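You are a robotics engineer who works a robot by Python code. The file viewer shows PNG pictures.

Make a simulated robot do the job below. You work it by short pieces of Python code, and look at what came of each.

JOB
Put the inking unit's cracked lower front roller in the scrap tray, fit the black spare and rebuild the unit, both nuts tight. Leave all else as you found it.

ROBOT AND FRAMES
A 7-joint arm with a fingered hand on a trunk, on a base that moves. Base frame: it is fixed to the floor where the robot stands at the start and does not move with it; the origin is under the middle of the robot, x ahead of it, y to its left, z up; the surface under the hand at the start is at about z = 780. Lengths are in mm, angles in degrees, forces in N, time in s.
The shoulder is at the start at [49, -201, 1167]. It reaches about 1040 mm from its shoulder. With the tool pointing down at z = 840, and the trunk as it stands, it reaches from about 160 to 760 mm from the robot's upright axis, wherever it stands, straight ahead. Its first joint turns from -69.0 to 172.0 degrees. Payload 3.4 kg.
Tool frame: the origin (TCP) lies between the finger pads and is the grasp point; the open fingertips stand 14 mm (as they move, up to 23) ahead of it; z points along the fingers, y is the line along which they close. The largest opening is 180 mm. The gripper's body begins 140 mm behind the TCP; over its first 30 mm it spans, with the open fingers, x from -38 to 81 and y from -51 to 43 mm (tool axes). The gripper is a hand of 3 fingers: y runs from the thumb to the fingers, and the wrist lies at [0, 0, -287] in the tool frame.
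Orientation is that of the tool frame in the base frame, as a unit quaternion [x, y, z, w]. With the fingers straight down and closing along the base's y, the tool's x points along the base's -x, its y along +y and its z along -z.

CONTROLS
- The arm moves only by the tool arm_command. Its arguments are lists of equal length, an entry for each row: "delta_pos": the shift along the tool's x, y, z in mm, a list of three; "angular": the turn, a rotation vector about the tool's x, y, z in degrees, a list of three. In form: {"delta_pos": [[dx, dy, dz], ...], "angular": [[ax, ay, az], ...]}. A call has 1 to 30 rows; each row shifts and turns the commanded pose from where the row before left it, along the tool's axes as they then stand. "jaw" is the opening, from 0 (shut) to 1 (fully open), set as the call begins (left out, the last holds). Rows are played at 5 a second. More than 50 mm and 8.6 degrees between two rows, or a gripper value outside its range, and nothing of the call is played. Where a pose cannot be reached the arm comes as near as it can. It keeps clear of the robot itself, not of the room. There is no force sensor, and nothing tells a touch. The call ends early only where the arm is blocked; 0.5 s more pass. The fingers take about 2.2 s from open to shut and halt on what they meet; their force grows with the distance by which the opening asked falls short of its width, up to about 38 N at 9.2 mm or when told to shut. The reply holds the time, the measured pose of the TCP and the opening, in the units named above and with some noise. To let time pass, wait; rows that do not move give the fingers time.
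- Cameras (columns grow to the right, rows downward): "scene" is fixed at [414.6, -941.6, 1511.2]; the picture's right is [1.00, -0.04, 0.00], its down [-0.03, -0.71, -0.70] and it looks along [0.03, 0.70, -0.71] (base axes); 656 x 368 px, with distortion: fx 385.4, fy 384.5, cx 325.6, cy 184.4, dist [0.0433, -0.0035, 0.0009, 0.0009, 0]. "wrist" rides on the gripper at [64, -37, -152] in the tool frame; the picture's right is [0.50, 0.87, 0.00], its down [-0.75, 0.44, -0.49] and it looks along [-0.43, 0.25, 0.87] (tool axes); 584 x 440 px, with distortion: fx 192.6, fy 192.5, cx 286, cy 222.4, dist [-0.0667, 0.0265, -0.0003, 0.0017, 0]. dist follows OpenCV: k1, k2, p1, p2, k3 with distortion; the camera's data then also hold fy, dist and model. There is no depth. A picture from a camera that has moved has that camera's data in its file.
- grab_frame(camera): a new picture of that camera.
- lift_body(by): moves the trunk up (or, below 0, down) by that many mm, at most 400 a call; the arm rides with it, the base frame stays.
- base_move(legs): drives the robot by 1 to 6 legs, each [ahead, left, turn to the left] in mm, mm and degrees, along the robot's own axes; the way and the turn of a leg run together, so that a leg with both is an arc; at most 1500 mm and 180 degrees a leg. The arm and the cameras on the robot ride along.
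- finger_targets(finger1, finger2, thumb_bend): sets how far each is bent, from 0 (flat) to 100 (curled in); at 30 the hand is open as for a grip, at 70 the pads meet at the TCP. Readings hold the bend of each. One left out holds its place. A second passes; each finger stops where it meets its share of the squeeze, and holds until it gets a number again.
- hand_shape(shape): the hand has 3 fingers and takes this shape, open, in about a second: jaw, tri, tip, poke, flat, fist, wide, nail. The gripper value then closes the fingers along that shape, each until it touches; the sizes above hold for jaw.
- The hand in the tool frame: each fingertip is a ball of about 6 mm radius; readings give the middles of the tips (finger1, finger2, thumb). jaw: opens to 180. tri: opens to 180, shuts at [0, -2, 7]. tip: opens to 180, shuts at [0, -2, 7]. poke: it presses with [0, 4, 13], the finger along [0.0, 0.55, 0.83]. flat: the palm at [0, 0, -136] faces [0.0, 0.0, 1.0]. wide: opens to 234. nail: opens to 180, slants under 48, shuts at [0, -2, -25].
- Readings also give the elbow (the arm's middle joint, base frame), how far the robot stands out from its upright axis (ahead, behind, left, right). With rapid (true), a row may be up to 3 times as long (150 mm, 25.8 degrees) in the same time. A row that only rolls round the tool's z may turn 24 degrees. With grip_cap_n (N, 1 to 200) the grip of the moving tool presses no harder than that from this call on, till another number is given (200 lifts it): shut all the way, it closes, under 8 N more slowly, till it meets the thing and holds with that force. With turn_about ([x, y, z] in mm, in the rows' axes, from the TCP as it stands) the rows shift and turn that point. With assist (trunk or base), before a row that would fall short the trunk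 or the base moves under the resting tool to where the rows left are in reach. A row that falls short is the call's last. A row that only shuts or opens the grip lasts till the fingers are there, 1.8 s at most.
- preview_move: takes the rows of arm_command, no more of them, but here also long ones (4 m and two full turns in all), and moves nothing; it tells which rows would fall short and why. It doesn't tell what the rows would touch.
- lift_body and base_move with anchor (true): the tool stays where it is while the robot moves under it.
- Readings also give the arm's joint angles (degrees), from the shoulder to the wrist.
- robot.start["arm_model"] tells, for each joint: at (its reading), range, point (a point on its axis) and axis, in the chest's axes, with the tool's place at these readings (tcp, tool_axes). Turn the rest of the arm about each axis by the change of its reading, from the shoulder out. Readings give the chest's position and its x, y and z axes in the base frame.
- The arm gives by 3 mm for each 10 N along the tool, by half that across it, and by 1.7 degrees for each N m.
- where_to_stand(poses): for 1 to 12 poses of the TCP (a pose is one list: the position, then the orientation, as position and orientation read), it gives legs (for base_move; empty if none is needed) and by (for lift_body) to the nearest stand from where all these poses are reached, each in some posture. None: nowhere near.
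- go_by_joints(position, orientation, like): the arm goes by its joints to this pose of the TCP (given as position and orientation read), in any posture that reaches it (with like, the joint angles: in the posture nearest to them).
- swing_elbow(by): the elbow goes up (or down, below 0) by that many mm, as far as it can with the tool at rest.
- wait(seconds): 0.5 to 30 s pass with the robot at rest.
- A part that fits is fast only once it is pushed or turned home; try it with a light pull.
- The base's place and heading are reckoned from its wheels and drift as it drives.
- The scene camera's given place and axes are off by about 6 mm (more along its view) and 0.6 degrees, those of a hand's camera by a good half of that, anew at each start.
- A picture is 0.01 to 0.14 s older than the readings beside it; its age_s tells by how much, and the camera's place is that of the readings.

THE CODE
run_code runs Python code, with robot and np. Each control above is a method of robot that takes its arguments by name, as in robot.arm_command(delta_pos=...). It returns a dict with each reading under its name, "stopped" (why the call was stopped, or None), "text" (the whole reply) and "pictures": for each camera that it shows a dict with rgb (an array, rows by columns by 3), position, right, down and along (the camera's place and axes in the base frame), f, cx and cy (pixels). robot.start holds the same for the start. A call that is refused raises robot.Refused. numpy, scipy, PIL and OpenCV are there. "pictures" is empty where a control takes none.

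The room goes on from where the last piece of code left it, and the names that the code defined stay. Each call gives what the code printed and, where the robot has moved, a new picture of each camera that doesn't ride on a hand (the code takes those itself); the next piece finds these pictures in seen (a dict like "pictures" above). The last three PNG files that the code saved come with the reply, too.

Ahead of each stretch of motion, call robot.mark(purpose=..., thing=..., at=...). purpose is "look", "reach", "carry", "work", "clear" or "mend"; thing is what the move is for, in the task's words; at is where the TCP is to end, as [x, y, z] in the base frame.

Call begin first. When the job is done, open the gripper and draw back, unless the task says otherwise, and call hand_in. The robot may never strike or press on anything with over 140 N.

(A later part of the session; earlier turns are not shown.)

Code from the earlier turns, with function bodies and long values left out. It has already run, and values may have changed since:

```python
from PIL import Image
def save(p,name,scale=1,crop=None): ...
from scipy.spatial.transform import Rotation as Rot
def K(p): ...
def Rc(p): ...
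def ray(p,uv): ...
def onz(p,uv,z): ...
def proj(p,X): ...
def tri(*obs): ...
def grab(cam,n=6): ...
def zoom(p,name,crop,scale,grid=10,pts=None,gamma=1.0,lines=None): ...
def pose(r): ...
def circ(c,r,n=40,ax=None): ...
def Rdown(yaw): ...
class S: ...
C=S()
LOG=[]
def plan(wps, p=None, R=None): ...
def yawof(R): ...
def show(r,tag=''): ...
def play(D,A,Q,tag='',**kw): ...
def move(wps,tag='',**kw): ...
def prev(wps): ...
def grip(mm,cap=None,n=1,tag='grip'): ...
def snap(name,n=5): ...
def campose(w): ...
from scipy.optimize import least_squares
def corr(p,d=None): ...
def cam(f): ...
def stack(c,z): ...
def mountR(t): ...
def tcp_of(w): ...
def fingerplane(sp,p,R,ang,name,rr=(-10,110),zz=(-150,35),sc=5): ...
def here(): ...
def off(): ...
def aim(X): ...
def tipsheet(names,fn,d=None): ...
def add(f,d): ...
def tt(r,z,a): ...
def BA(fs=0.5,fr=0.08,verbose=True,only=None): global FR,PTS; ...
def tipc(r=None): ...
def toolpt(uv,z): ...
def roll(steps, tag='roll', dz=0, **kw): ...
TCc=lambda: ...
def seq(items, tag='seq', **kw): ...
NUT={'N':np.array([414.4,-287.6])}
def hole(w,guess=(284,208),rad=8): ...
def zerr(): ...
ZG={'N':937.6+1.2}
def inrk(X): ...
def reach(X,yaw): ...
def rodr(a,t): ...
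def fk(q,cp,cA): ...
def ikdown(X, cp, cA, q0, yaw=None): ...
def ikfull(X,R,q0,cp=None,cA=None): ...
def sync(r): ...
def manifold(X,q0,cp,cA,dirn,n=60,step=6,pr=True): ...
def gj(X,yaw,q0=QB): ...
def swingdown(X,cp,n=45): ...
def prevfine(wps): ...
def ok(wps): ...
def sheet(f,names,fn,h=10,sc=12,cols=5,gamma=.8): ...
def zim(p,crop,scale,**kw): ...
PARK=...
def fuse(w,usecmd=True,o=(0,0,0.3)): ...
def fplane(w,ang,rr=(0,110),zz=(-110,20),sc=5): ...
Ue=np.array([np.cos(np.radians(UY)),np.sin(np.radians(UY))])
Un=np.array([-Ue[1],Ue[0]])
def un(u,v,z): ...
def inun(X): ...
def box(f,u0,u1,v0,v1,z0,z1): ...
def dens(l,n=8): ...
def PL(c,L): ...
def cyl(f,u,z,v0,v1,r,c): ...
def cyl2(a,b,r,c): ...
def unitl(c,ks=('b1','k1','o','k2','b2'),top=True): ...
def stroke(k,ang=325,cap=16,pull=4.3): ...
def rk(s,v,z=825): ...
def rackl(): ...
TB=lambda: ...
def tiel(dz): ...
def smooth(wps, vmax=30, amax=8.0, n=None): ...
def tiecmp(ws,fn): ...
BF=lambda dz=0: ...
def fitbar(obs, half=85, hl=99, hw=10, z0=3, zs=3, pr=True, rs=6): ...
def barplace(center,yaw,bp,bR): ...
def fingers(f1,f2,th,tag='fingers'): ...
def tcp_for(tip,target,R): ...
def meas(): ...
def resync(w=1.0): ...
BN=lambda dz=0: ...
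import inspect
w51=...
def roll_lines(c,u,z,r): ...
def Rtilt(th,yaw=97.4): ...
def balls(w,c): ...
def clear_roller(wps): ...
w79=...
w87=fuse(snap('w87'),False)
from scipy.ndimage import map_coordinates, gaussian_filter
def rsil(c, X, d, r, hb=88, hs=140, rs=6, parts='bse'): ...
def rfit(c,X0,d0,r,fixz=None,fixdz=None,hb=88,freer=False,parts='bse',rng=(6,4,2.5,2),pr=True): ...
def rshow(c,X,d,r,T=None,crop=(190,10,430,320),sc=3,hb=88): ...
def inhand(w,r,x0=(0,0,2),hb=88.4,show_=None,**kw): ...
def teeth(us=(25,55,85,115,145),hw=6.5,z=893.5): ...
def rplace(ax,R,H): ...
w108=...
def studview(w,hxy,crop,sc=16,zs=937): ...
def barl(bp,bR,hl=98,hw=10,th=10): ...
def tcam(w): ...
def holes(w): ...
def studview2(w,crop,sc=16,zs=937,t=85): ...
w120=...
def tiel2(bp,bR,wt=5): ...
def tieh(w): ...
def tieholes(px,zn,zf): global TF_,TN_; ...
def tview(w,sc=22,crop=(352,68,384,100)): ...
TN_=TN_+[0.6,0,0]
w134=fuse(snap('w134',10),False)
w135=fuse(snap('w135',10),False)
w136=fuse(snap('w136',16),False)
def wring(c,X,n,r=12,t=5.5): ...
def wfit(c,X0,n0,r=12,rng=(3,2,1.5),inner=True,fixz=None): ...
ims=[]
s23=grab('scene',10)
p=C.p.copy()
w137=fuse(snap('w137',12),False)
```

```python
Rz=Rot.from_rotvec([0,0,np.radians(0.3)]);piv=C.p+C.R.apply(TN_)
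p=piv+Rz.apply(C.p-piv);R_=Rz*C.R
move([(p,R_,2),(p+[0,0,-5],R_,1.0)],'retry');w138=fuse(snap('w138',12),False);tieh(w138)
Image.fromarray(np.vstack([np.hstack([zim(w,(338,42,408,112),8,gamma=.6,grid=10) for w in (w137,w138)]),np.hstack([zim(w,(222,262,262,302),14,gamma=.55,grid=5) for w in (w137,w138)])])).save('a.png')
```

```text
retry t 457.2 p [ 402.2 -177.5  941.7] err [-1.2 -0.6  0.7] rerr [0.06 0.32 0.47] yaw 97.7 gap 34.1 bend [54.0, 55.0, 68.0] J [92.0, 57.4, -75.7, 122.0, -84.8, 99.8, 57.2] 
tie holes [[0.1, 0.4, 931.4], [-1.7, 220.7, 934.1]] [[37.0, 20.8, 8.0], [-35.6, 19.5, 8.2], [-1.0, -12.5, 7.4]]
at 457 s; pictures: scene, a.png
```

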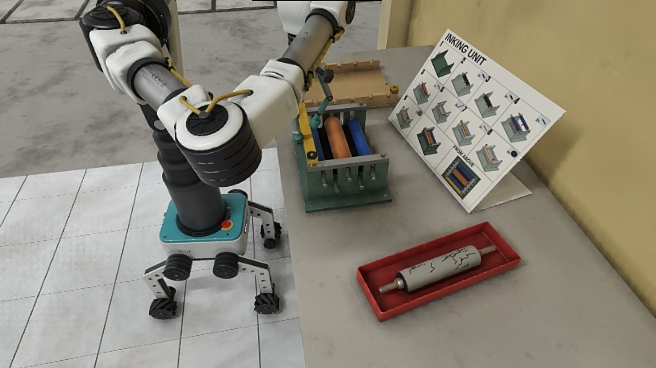

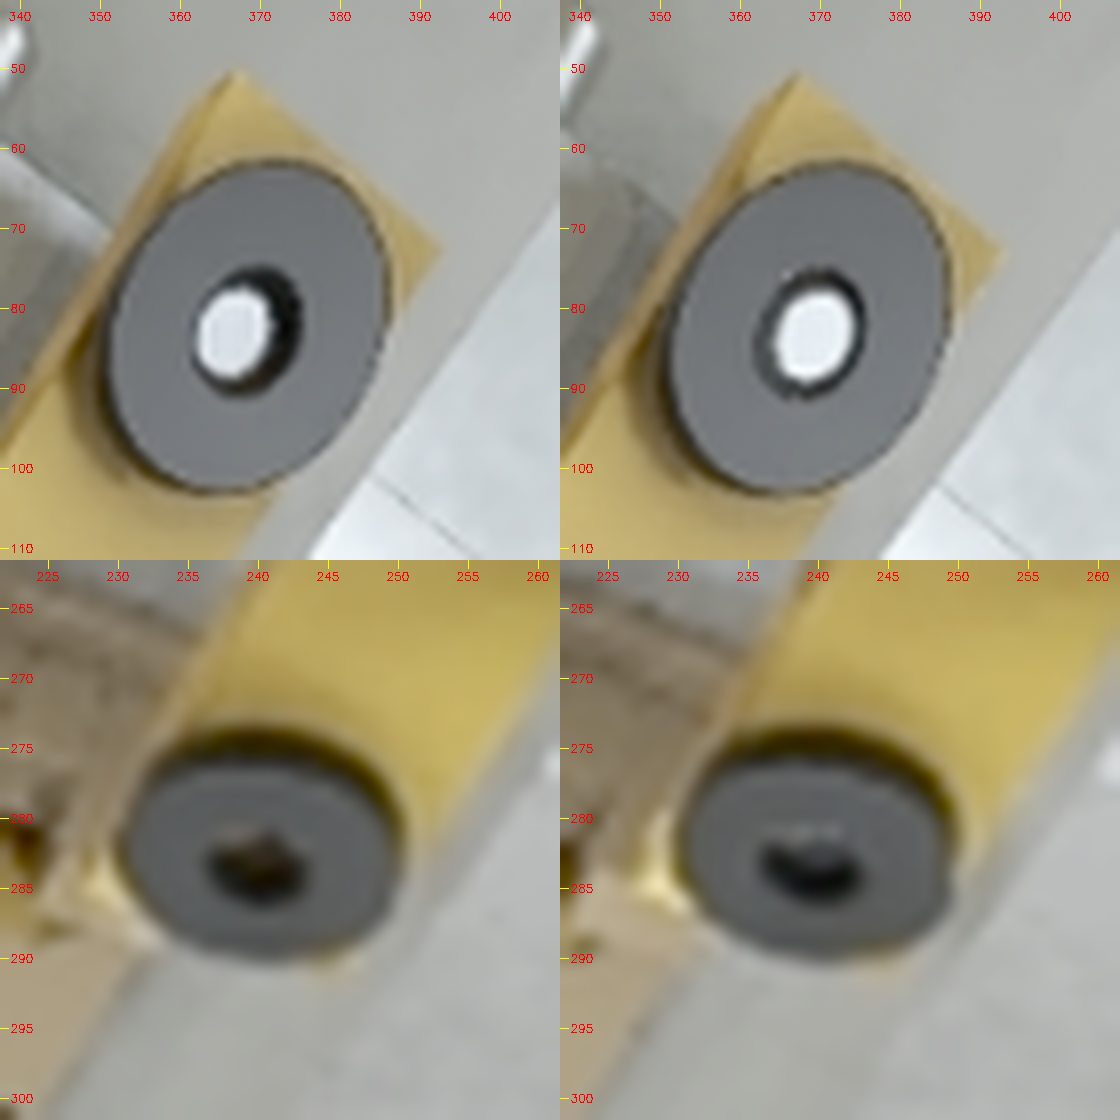

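```python
robot.mark(purpose='work',thing='yellow tie with washers',at=list(map(float,un(4.3,111,921))))
p=C.p.copy()
move([(p+[0,0,-7],C.R,1.4)],'down');w139=fuse(snap('w139',8),False);tieh(w139)
Image.fromarray(np.vstack([np.hstack([zim(w,(338,42,408,112),8,gamma=.6,grid=10) for w in (w138,w139)]),np.hstack([zim(w,(222,262,262,302),14,gamma=.55,grid=5) for w in (w138,w139)])])).save('a.png')
```

```text
down t 458.5 p [ 401.7 -175.7  935.9] err [-1.7  1.2  1.9] rerr [-0.02  0.24  0.46] yaw 97.7 gap 33.9 bend [54.0, 55.0, 68.0] J [91.4, 57.2, -76.0, 122.0, -85.7, 99.3, 57.3] 
tie holes [[-0.2, 1.6, 925.0], [-2.1, 221.9, 927.3]] [[37.0, 20.8, 8.0], [-36.0, 19.0, 8.1], [-1.0, -12.5, 7.4]]
at 458 s; pictures: scene, a.png
```

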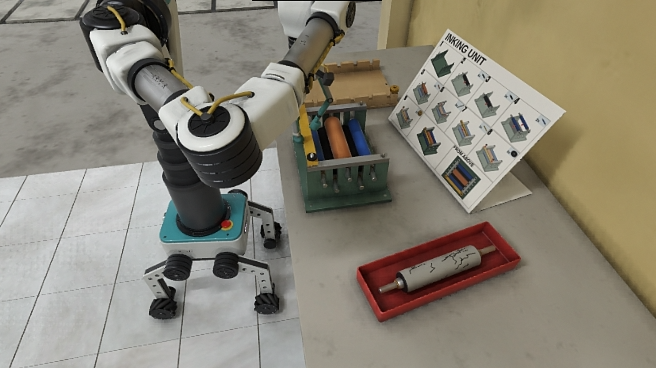

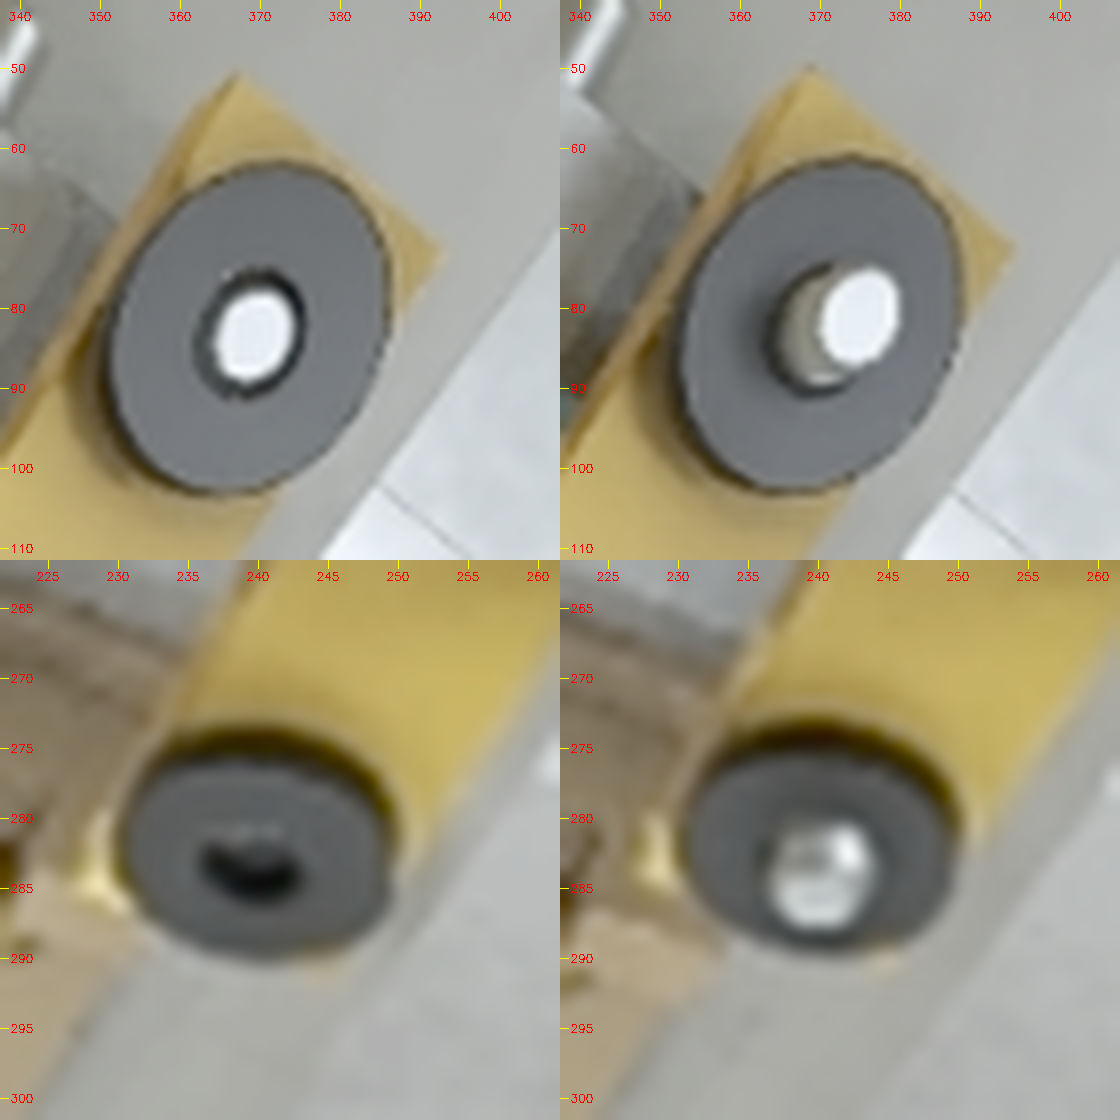

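```python
R_=Rdown(97.05)*Rot.from_rotvec([0,np.radians(-0.7),0]);p=C.p.copy()+np.r_[Un,0]*-1.2+np.r_[Ue,0]*0.7
move([(np.r_[p[:2],926],R_,2.5),(np.r_[p[:2],918],R_,2)],'seat');print(zerr());w140=fuse(snap('w140',6),False);tieh(w140)
move([(np.r_[p[:2],920.5],R_,3)],'ease')
robot.mark(purpose='clear',thing='yellow tie with washers',at=list(map(float,C.p+[0,0,45])))
fingers(48,48,60)
w141=fuse(snap('w141',8),False);c=cam(w141)
L=[circ(un(0,v,937),3.5) for v in(0,220.2)]+[circ(un(0,v,918),12) for v in(0,220.2)]+box(un,-12,12,-15,235,903.5,912)
Image.fromarray(np.vstack([np.hstack([zim(w,(335,40,405,110),8,gamma=.6,grid=10) for w in (w140,w141)]+[zim(c,(335,40,405,110),8,gamma=.6,grid=10,lines=PL(c,L))]),np.hstack([zim(w,(218,265,258,305),14,gamma=.55,grid=5) for w in (w140,w141)]+[zim(c,(218,265,258,305),14,gamma=.55,grid=5,lines=PL(c,L))])])).save('a.png')
```

```text
seat t 460.3 p [ 402.9 -177.9  920.6] err [-1.3  0.1  2.6] rerr [0.09 0.29 0.17] yaw 97.2 gap 33.9 bend [54.0, 55.0, 68.0] J [90.0, 57.4, -76.8, 122.1, -87.5, 98.5, 57.4] 
2.6901986585913846
tie holes [[-0.5, -0.5, 911.0], [-0.5, 219.8, 911.5]] [[37.2, 18.5, 7.9], [-35.3, 20.6, 7.8], [-1.0, -12.5, 7.4]]
ease t 460.8 p [ 403.  -177.9  921.1] err [-1.2  0.1  0.6] rerr [0.17 0.37 0.17] yaw 97.2 gap 33.9 bend [54.0, 55.0, 68.0] J [90.0, 57.4, -76.7, 122.1, -87.4, 98.5, 57.4] 
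fingers t 461.8 p [ 403.1 -178.   921.1] err [-1.1 -0.   0.6] rerr [0.09 0.29 0.01] yaw 97.1 gap 60.3 bend [48.0, 48.0, 60.0] J [90.0, 57.4, -76.7, 122.1, -87.4, 98.5, 57.4] 
   tips [[48.5, 28.0, 6.8], [-49.3, 28.0, 7.3], [-0.3, -28.5, 6.9]]
at 462 s; pictures: scene, a.png
```

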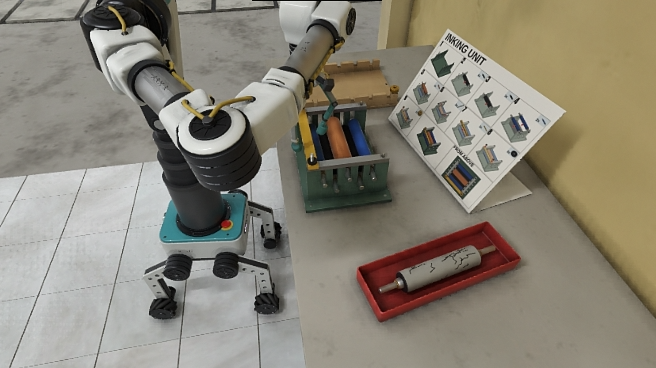

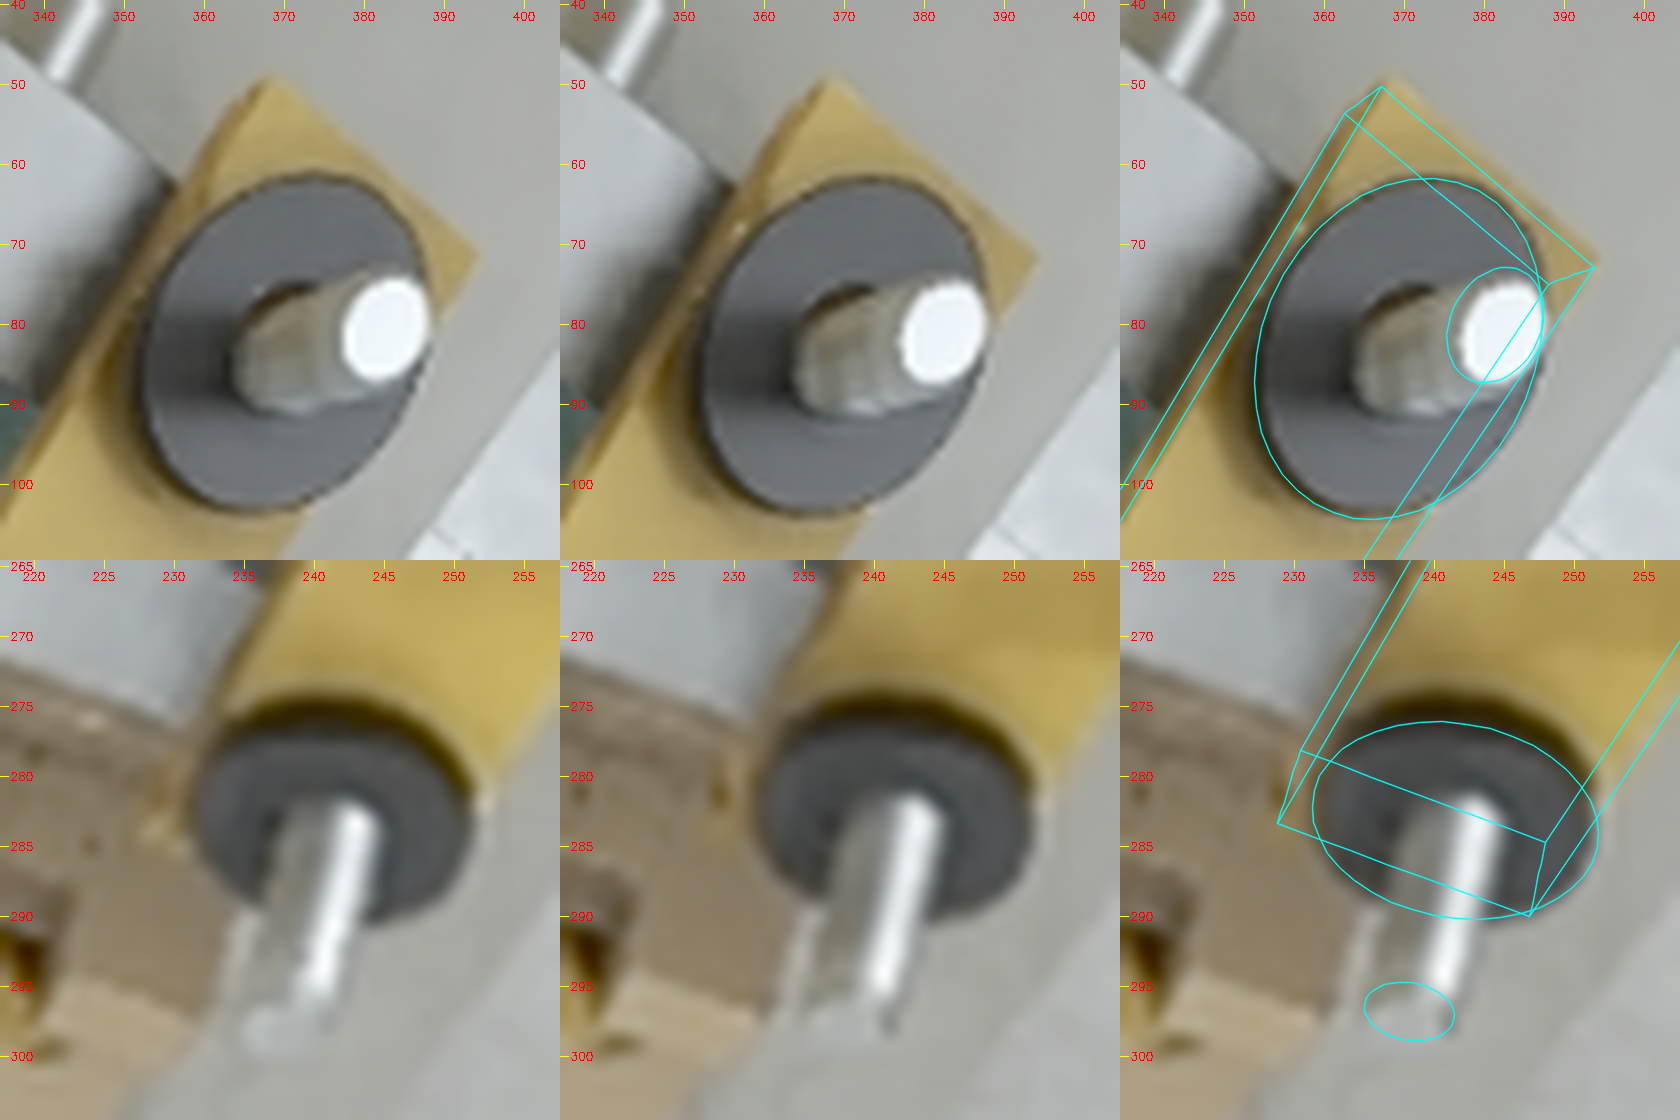

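```python
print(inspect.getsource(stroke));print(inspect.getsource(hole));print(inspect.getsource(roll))
for t in LOG[:70]:
    d={l.split(':')[0]:l.split(':',1)[1] for l in t[4].split('\n') if ':' in l}
    print(t[0],t[1],np.round(t[2],1).tolist(),round(yawof(t[3])),d.get('position'),d.get('finger_gap'),d.get('fingertips'),d.get('joint angles','')[-8:])
    if t[0]=='toTie': break
print(PARK['nutF'],NUT,ZG)
```

```text
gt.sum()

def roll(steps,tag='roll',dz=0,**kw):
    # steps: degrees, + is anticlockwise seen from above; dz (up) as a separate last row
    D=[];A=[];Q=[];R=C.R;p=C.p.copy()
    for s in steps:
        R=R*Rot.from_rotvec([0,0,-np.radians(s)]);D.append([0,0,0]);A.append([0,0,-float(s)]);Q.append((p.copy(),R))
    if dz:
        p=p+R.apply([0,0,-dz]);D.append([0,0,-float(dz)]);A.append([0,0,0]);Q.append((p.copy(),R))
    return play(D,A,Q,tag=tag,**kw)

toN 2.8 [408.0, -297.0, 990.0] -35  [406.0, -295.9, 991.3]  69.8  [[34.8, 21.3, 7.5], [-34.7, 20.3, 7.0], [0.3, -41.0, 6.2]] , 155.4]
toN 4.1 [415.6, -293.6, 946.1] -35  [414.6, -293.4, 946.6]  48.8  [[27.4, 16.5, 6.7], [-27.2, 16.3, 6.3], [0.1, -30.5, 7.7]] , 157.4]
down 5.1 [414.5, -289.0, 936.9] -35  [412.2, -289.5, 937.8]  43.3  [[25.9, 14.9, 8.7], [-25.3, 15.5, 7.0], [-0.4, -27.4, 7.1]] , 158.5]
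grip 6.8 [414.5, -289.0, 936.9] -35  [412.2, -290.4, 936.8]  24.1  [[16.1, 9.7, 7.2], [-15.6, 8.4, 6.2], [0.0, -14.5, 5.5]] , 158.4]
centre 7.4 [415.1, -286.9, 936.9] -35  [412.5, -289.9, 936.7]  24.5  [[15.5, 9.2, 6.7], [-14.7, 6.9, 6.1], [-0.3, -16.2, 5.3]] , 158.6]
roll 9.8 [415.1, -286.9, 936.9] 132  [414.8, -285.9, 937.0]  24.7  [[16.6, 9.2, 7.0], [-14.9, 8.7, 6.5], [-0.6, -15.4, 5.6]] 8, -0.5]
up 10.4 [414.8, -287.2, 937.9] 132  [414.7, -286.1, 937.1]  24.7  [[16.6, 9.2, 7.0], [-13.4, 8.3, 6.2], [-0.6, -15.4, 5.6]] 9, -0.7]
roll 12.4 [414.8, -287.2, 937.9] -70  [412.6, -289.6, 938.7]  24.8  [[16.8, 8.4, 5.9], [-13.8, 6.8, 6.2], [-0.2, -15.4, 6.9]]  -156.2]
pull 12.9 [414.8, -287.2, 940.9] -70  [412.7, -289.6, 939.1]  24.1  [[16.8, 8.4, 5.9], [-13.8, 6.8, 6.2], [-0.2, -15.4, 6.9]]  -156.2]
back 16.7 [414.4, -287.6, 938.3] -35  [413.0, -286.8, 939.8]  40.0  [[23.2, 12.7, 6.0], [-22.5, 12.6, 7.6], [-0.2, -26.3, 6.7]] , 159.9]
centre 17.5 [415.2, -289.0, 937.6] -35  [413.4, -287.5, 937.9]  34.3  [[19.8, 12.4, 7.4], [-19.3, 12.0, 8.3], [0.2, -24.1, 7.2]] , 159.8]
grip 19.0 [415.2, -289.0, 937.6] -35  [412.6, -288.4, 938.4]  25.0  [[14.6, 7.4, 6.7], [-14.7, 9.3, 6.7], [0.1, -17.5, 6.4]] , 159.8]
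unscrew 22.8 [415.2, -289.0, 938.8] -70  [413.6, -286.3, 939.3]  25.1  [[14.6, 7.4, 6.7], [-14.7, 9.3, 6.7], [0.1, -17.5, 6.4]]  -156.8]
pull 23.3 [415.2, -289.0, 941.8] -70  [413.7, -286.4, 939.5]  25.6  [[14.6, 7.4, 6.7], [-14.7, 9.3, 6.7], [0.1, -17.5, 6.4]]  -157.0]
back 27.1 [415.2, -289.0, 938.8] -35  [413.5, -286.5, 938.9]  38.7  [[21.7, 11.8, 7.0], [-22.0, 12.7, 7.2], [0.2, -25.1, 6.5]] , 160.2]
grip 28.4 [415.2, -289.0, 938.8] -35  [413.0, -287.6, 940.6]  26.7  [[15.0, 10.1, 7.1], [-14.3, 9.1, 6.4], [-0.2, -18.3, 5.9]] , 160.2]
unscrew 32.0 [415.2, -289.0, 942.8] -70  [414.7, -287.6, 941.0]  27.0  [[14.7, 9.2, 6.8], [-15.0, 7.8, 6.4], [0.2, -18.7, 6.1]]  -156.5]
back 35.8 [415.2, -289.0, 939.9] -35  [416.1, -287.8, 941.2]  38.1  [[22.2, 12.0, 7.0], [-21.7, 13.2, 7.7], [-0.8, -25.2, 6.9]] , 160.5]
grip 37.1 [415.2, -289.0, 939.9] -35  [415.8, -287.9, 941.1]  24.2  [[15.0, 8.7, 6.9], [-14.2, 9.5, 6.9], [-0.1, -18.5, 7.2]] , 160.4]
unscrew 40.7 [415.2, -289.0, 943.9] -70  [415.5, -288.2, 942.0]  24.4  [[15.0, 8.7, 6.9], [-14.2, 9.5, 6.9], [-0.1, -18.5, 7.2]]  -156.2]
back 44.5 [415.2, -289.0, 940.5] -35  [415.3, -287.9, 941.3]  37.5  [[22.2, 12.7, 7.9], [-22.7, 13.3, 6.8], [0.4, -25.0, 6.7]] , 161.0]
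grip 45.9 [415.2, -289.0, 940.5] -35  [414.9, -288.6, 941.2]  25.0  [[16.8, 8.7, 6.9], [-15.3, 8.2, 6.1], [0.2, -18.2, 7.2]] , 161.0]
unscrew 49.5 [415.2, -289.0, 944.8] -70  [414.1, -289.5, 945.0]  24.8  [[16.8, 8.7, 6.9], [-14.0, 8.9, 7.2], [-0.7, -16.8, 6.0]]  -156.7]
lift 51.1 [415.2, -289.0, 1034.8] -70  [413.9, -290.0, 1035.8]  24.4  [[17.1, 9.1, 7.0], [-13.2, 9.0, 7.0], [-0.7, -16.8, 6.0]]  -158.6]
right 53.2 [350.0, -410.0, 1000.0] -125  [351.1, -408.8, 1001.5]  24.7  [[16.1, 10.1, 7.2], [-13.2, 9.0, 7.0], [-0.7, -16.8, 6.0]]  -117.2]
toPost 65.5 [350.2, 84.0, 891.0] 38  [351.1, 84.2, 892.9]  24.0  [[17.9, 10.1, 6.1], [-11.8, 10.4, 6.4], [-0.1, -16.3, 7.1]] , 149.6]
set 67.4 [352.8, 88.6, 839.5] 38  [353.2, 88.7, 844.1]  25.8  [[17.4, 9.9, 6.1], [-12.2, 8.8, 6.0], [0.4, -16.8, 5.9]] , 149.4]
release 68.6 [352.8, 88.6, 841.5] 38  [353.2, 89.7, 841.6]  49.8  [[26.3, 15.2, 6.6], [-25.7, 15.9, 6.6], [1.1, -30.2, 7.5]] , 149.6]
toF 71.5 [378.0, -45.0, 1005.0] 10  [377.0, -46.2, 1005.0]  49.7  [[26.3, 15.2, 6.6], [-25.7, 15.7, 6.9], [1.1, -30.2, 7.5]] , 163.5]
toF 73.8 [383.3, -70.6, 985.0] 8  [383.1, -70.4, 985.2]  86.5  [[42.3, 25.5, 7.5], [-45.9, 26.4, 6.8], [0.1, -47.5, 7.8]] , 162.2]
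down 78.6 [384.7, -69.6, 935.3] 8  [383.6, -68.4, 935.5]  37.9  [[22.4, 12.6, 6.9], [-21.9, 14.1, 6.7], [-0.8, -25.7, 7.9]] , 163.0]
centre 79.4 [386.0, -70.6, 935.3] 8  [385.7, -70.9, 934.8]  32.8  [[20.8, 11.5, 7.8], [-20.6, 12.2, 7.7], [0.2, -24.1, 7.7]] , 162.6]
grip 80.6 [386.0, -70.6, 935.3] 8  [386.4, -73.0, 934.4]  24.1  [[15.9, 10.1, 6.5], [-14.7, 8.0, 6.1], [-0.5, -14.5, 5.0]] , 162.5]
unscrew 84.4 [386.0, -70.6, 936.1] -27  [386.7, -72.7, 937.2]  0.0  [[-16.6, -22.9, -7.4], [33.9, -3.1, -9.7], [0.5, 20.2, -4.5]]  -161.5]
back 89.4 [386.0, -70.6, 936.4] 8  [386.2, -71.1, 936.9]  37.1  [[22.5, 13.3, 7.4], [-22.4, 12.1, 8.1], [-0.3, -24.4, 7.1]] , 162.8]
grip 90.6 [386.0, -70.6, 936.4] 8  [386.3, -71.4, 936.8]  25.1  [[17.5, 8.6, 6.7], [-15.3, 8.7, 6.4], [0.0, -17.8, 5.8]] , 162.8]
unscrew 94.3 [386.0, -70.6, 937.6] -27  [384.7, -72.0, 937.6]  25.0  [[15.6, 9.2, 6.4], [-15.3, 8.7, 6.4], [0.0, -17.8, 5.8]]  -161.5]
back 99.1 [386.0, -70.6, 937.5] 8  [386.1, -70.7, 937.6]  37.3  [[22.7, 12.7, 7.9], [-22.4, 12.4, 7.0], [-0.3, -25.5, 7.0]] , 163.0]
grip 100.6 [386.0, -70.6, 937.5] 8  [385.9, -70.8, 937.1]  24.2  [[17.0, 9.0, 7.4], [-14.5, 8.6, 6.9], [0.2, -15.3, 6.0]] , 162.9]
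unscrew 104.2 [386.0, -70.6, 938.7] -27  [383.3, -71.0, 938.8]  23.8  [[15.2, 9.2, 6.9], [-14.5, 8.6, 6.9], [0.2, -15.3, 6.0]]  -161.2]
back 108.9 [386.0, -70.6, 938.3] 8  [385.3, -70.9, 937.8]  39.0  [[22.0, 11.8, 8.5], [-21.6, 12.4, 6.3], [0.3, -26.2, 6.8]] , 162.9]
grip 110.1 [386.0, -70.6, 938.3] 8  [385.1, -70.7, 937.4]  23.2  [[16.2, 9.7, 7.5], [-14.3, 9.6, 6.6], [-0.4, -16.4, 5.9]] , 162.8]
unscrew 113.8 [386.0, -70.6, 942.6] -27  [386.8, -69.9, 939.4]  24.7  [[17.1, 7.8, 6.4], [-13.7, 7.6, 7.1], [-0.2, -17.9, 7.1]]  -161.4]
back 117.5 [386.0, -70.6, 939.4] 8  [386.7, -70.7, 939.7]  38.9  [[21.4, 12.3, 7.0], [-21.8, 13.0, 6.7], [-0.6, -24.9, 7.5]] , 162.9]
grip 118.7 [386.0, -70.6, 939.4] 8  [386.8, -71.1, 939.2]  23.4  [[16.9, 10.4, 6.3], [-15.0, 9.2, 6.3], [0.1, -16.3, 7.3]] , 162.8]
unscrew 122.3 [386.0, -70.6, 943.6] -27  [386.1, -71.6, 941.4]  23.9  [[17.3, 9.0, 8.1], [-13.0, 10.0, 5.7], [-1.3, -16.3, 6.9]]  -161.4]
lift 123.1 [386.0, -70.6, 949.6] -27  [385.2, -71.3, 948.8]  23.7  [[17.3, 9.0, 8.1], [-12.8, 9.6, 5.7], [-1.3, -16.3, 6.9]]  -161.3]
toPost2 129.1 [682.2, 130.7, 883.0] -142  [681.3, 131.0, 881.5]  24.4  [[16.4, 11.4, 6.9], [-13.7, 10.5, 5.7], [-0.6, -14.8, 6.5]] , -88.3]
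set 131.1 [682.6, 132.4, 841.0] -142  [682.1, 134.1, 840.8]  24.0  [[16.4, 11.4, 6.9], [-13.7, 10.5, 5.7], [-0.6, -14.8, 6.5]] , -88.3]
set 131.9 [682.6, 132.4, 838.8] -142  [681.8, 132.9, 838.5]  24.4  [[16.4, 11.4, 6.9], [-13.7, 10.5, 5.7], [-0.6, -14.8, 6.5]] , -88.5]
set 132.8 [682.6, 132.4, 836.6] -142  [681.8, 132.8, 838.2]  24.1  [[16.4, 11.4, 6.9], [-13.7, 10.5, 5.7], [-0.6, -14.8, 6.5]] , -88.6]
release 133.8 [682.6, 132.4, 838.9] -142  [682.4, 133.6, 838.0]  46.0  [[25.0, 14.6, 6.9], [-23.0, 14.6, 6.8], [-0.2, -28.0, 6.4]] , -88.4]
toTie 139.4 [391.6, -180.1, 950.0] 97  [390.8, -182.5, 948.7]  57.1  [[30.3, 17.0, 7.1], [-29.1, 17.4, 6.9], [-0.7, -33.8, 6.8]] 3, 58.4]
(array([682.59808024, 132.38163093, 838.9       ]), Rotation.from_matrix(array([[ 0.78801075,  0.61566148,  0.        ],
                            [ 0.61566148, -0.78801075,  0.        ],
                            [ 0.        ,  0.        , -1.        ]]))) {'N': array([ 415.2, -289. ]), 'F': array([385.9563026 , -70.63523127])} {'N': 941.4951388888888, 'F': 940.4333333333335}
at 462 s; pictures: none, as the robot has not moved
```

```python
def nutl(c,X,n,r=14.5,t=10,rh=9.5,th=5):
    # X: middle of the head, n: toward the hub
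    return [circ(X-n*t/2,r,ax=n),circ(X+n*t/2,r,ax=n),circ(X+n*(t/2+th),rh,ax=n),circ(X-n*t/2,4,ax=n)]
def rdir(a): a=np.radians(a+7.73);return np.array([np.cos(a),np.sin(a),0])
def nsheet(X,n,ws,fn,h=24,sc=9,**kw):
    r1=[];r2=[]
    for w in ws:
        c=cam(fuse(w,False));u,v=np.round(proj(c,X)[0]).astype(int);u=int(np.clip(u,h,584-h));v=int(np.clip(v,h,440-h));cr=(u-h,v-h,u+h,v+h)
        r1.append(zim(c,cr,sc,grid=10,gamma=.65));r2.append(zim(c,cr,sc,grid=10,gamma=.65,lines=PL(c,nutl(c,X,n,**kw))))
    Image.fromarray(np.vstack([np.hstack(r1),np.hstack(r2)])).save(fn)
nsheet(rk(22,19,802),rdir(-107),[w108,w51,w87,w79],'a.png')
```

```text
at 462 s; pictures: a.png
```

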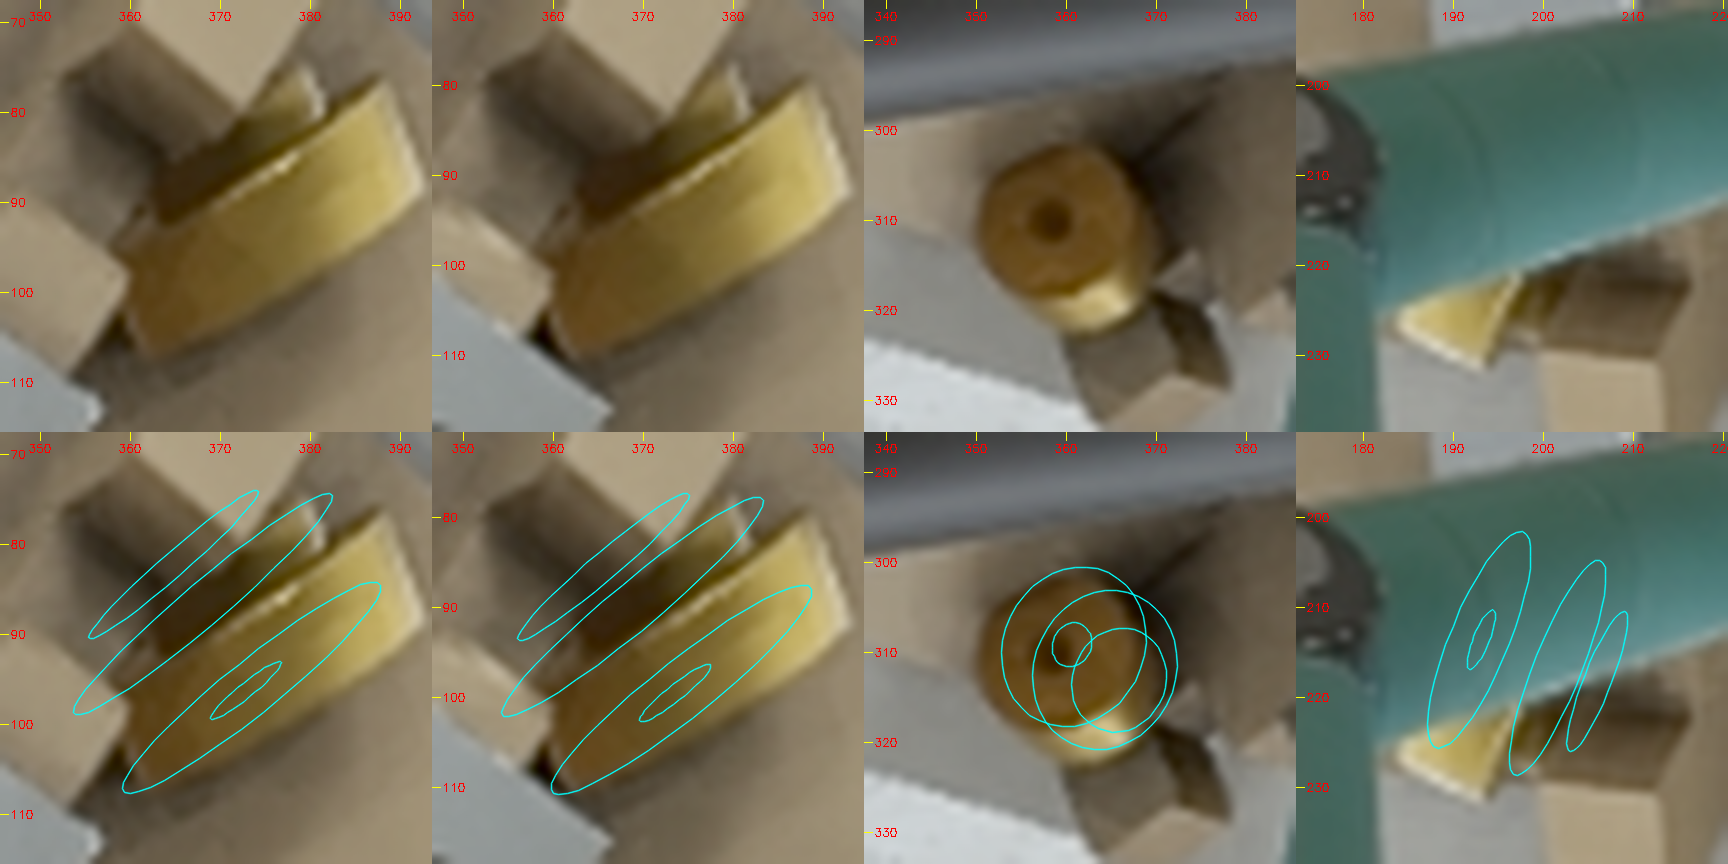

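```python
c1=cam(w108);c2=cam(w87);c3=cam(w79)
def ext(c,X,n,r,d):
    U=proj(c,circ(X,r,ax=n,n=200) if 'n' in circ.__code__.co_varnames else circ(X,r,ax=n));k=(U@d).argmax();return U[k]
dd=np.array([.85,-.53])
def f(x):
    s,v,a,r,t,rh,th=x;X=rk(s,v,787.5+r);n=rdir(a)
    return np.r_[(ext(c1,X-n*t/2,n,r,dd)-(392.5,89)),(ext(c1,X-n*t/2,n,r,-dd)-(362,107.5)),(ext(c1,X+n*t/2,n,r,dd)-(387.5,76.3)),(ext(c1,X+n*(t/2+th),n,rh,dd)-(379.3,74.5)),(ext(c1,X+n*t/2,n,rh,dd)-(382,81.5)),(proj(c2,X-n*t/2)[0]-(358.5,310))*.5,(ext(c3,X-n*t/2,n,r,np.array([-.35,.94]))-(183.7,226.3))*.5]
o=least_squares(f,[22,23,-112,14.5,10,9.5,5],diff_step=1e-2);print(o.x.round(1),o.fun.round(1))
s_,v_,a_,r_,t_,rh_,th_=o.x;NX=rk(s_,v_,787.5+r_);Nn=rdir(a_)
nsheet(NX,Nn,[w108,w120,w87,w79],'a.png',r=r_,t=t_,rh=rh_,th=th_)
```

```text
[  20.7   23.2 -114.5   14.4   10.9    8.9    5.9] [-0.2 -0.4  0.   0.2  0.5  0.5 -0.1  0.  -0.3 -0.6 -0.1 -0.7 -0.4 -0.6]
at 462 s; pictures: a.png
```

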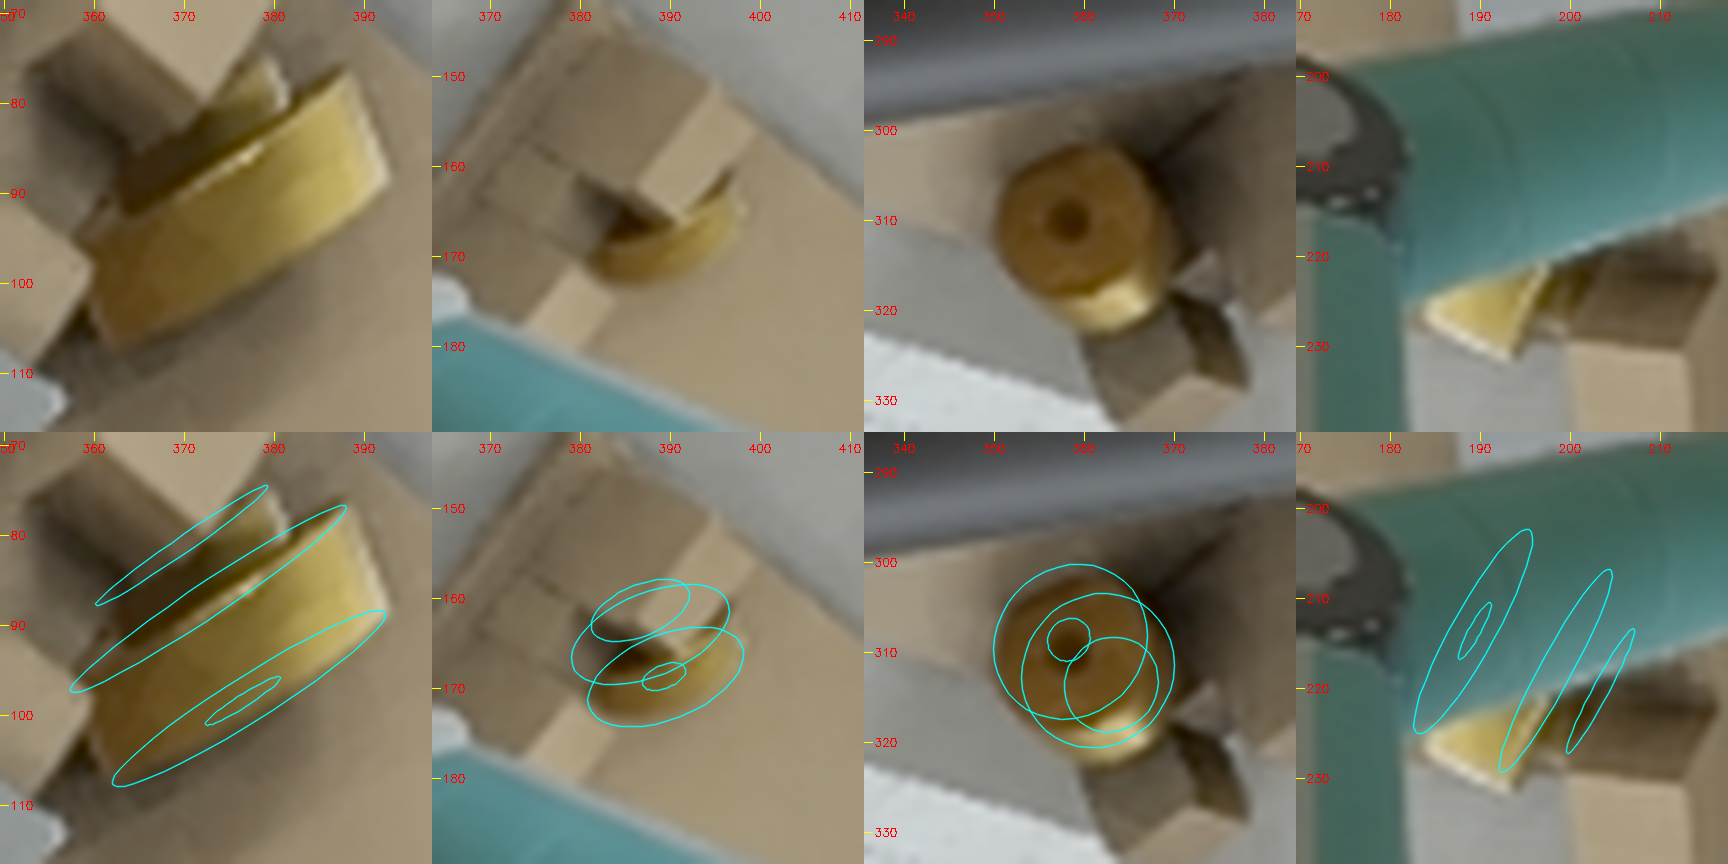

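```python
NX[2]=803.5
RP=Rdown(-11.5)
tP=NX-RP.apply([0,10.5,7]);print(inrk(tP))
robot.mark(purpose='mend',thing='fallen near nut',at=list(map(float,tP)))
p=C.p.copy()
seq([('m',p+[0,0,52],None,18),('r',120)],'up')
wps=smooth([(un(15,280,965),Rdown(290)),(tP+[2,0,95],Rdown(340)),(tP+[3,0,45],RP)],vmax=35,amax=8.3)
if ok(wps):
    move(wps,'to nut');fingers(57,57,48)
    w142=fuse(snap('w142',8),False);c=cam(w142)
    zoom(c,'a.png',(220,130,360,260),7,grid=10,gamma=.7,lines=PL(c,nutl(c,NX,Nn,14.4,10.5,9,5.5)));print(RP.inv().apply(NX-meas()).round(1))
```

```text
[ 17.2  13.3 810.5]
up t 464.1 p [ 402.6 -178.8  974.2] err [-1.6 -0.8  1.7] rerr [-0.01  0.02  0.29] yaw -142.7 gap 60.3 bend [48.0, 48.0, 60.0] J [92.6, 55.7, -70.4, 120.9, -82.3, 105.0, -61.4] 
20 every row is in reach

to nut t 468.6 p [355.9  99.5 854.8] err [-3.7 -0.4 -0.7] rerr [0.   0.   0.36] yaw -11.1 gap 60.3 bend [48.0, 48.0, 60.0] J [89.5, 11.4, -87.4, 108.9, -95.4, 93.4, -161.5] 
fingers t 469.6 p [356.1  99.4 854.9] err [-3.5 -0.5 -0.6] rerr [ 0.11 -0.01  0.25] yaw -11.3 gap 66.2 bend [56.0, 56.0, 48.0] J [89.5, 11.4, -87.4, 108.9, -95.3, 93.4, -161.5] 
   tips [[33.8, 19.1, 6.7], [-33.4, 18.9, 7.9], [-0.4, -55.4, 7.5]]
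[-0.9 10.6 52.2]
at 470 s; pictures: scene, a.png
```

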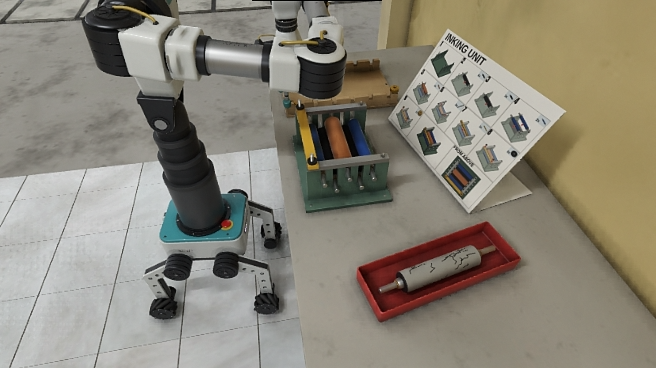

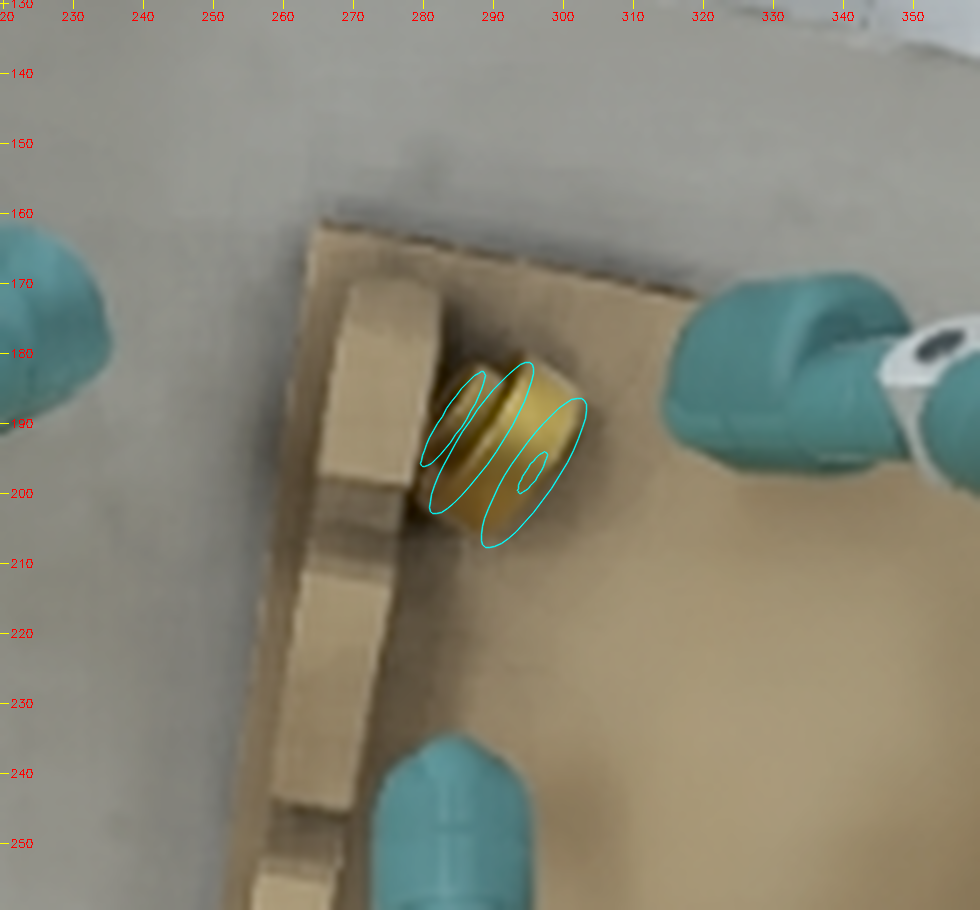

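```python
NX=NX+RP.apply([0.5,-0.8,0]);d=RP.inv().apply(NX-meas());tg=C.p+RP.apply([d[0],d[1]-10.0,0])
move([(np.r_[tg[:2],828],RP,10),(np.r_[tg[:2],811.3],RP,4)],'down',grip_cap_n=14)
w143=fuse(snap('w143',8),False);c=cam(w143);print(RP.inv().apply(NX-meas()).round(1),C.last['fingertips'])
zoom(c,'a.png',(230,140,360,270),7,grid=10,gamma=.7,lines=PL(c,nutl(c,NX,Nn,14.4,10.5,9,5.5)+balls(w143,c)))
```

```text
down t 471.6 p [355.7  99.5 813.5] err [-4.3 -0.1  2.2] rerr [0.13 0.1  0.25] yaw -11.3 gap 67.0 bend [56.0, 56.0, 48.0] J [86.3, 11.7, -90.7, 108.1, -99.5, 90.5, -162.3] 
[ 0.3 10.   9.2] [[33.8, 19.1, 6.7], [-33.4, 18.9, 7.9], [-0.6, -56.0, 6.8]]
at 472 s; pictures: scene, a.png
```

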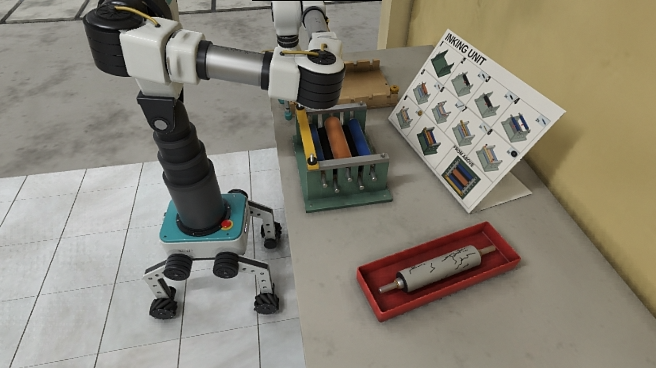

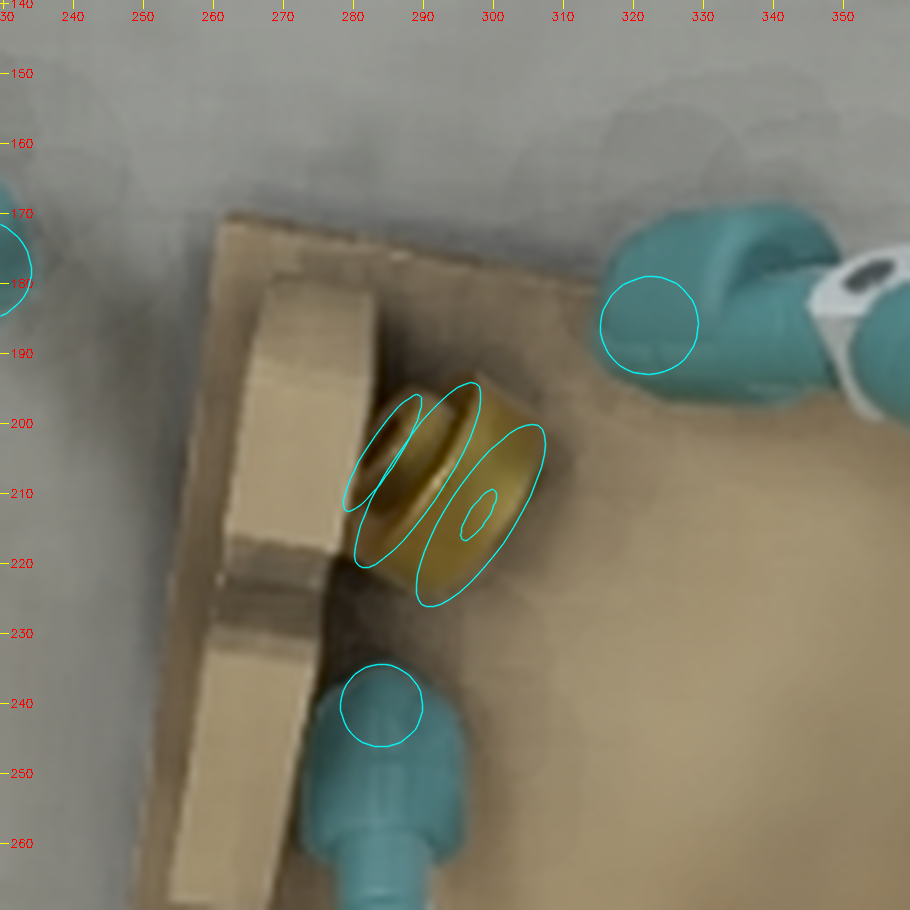

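```python
move([(C.p+RP.apply([0,-0.8,2.2]),RP,3)],'trim');print(RP.inv().apply(NX-meas()).round(1))
fingers(67,67,48)
w144=fuse(snap('w144',8),False);c=cam(w144)
zoom(c,'a.png',(240,150,350,260),8,grid=10,gamma=.7)
```

```text
trim t 472.2 p [356.3  98.4 809.3] err [-3.5 -0.4  0.2] rerr [0.13 0.1  0.25] yaw -11.3 gap 67.0 bend [56.0, 56.0, 48.0] J [86.1, 11.8, -90.9, 108.1, -99.8, 90.3, -162.4] 
[ 0.6 11.1  6.1]
fingers t 473.5 p [356.   98.1 809. ] err [-3.8 -0.7 -0.1] rerr [ 0.23 -0.02  0.25] yaw -11.3 gap 53.6 bend [63.0, 64.0, 48.0] J [86.1, 11.9, -90.9, 108.1, -99.8, 90.3, -162.4] 
   tips [[20.2, 9.6, 8.8], [-15.8, 8.9, 9.1], [-0.6, -56.0, 6.8]]
at 474 s; pictures: scene, a.png
```

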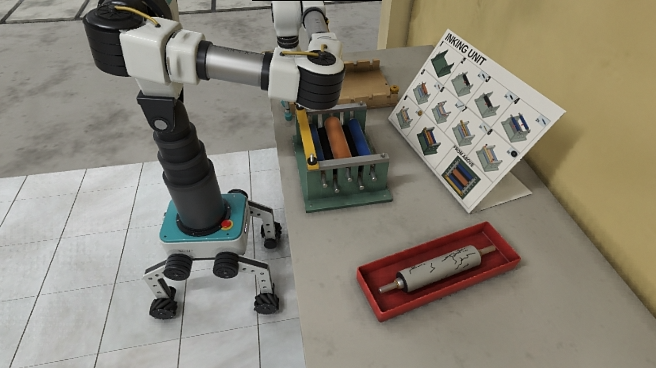

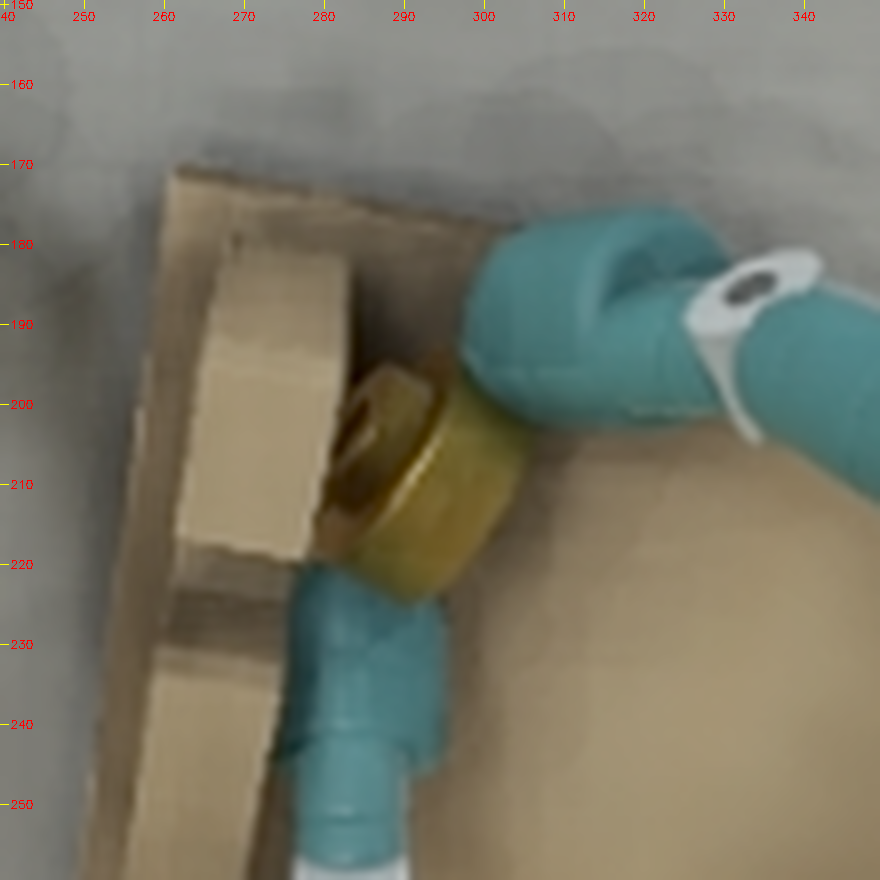

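```python
p=C.p.copy()
move([(p+rdir(80)*2+[0,0,4],RP,2),(p+rdir(65)*30+[0,0,6],RP,6)],'lift');print(C.last['fingertips'])
w145=fuse(snap('w145',8),False)
Image.fromarray(np.hstack([zim(w,(250,160,340,250),9,grid=10,gamma=.7) for w in (w144,w145)])).save('a.png')
```

```text
lift t 475.6 p [366.2 128.2 814.4] err [-2.5  0.7 -0.7] rerr [0.01 0.11 0.25] yaw -11.3 gap 52.8 bend [62.0, 65.0, 48.0] J [86.6, 7.6, -90.4, 103.0, -99.1, 90.6, -163.3] 
[[21.2, 7.5, 9.4], [-13.8, 8.2, 9.2], [-0.6, -56.0, 6.8]]
at 476 s; pictures: scene, a.png
```

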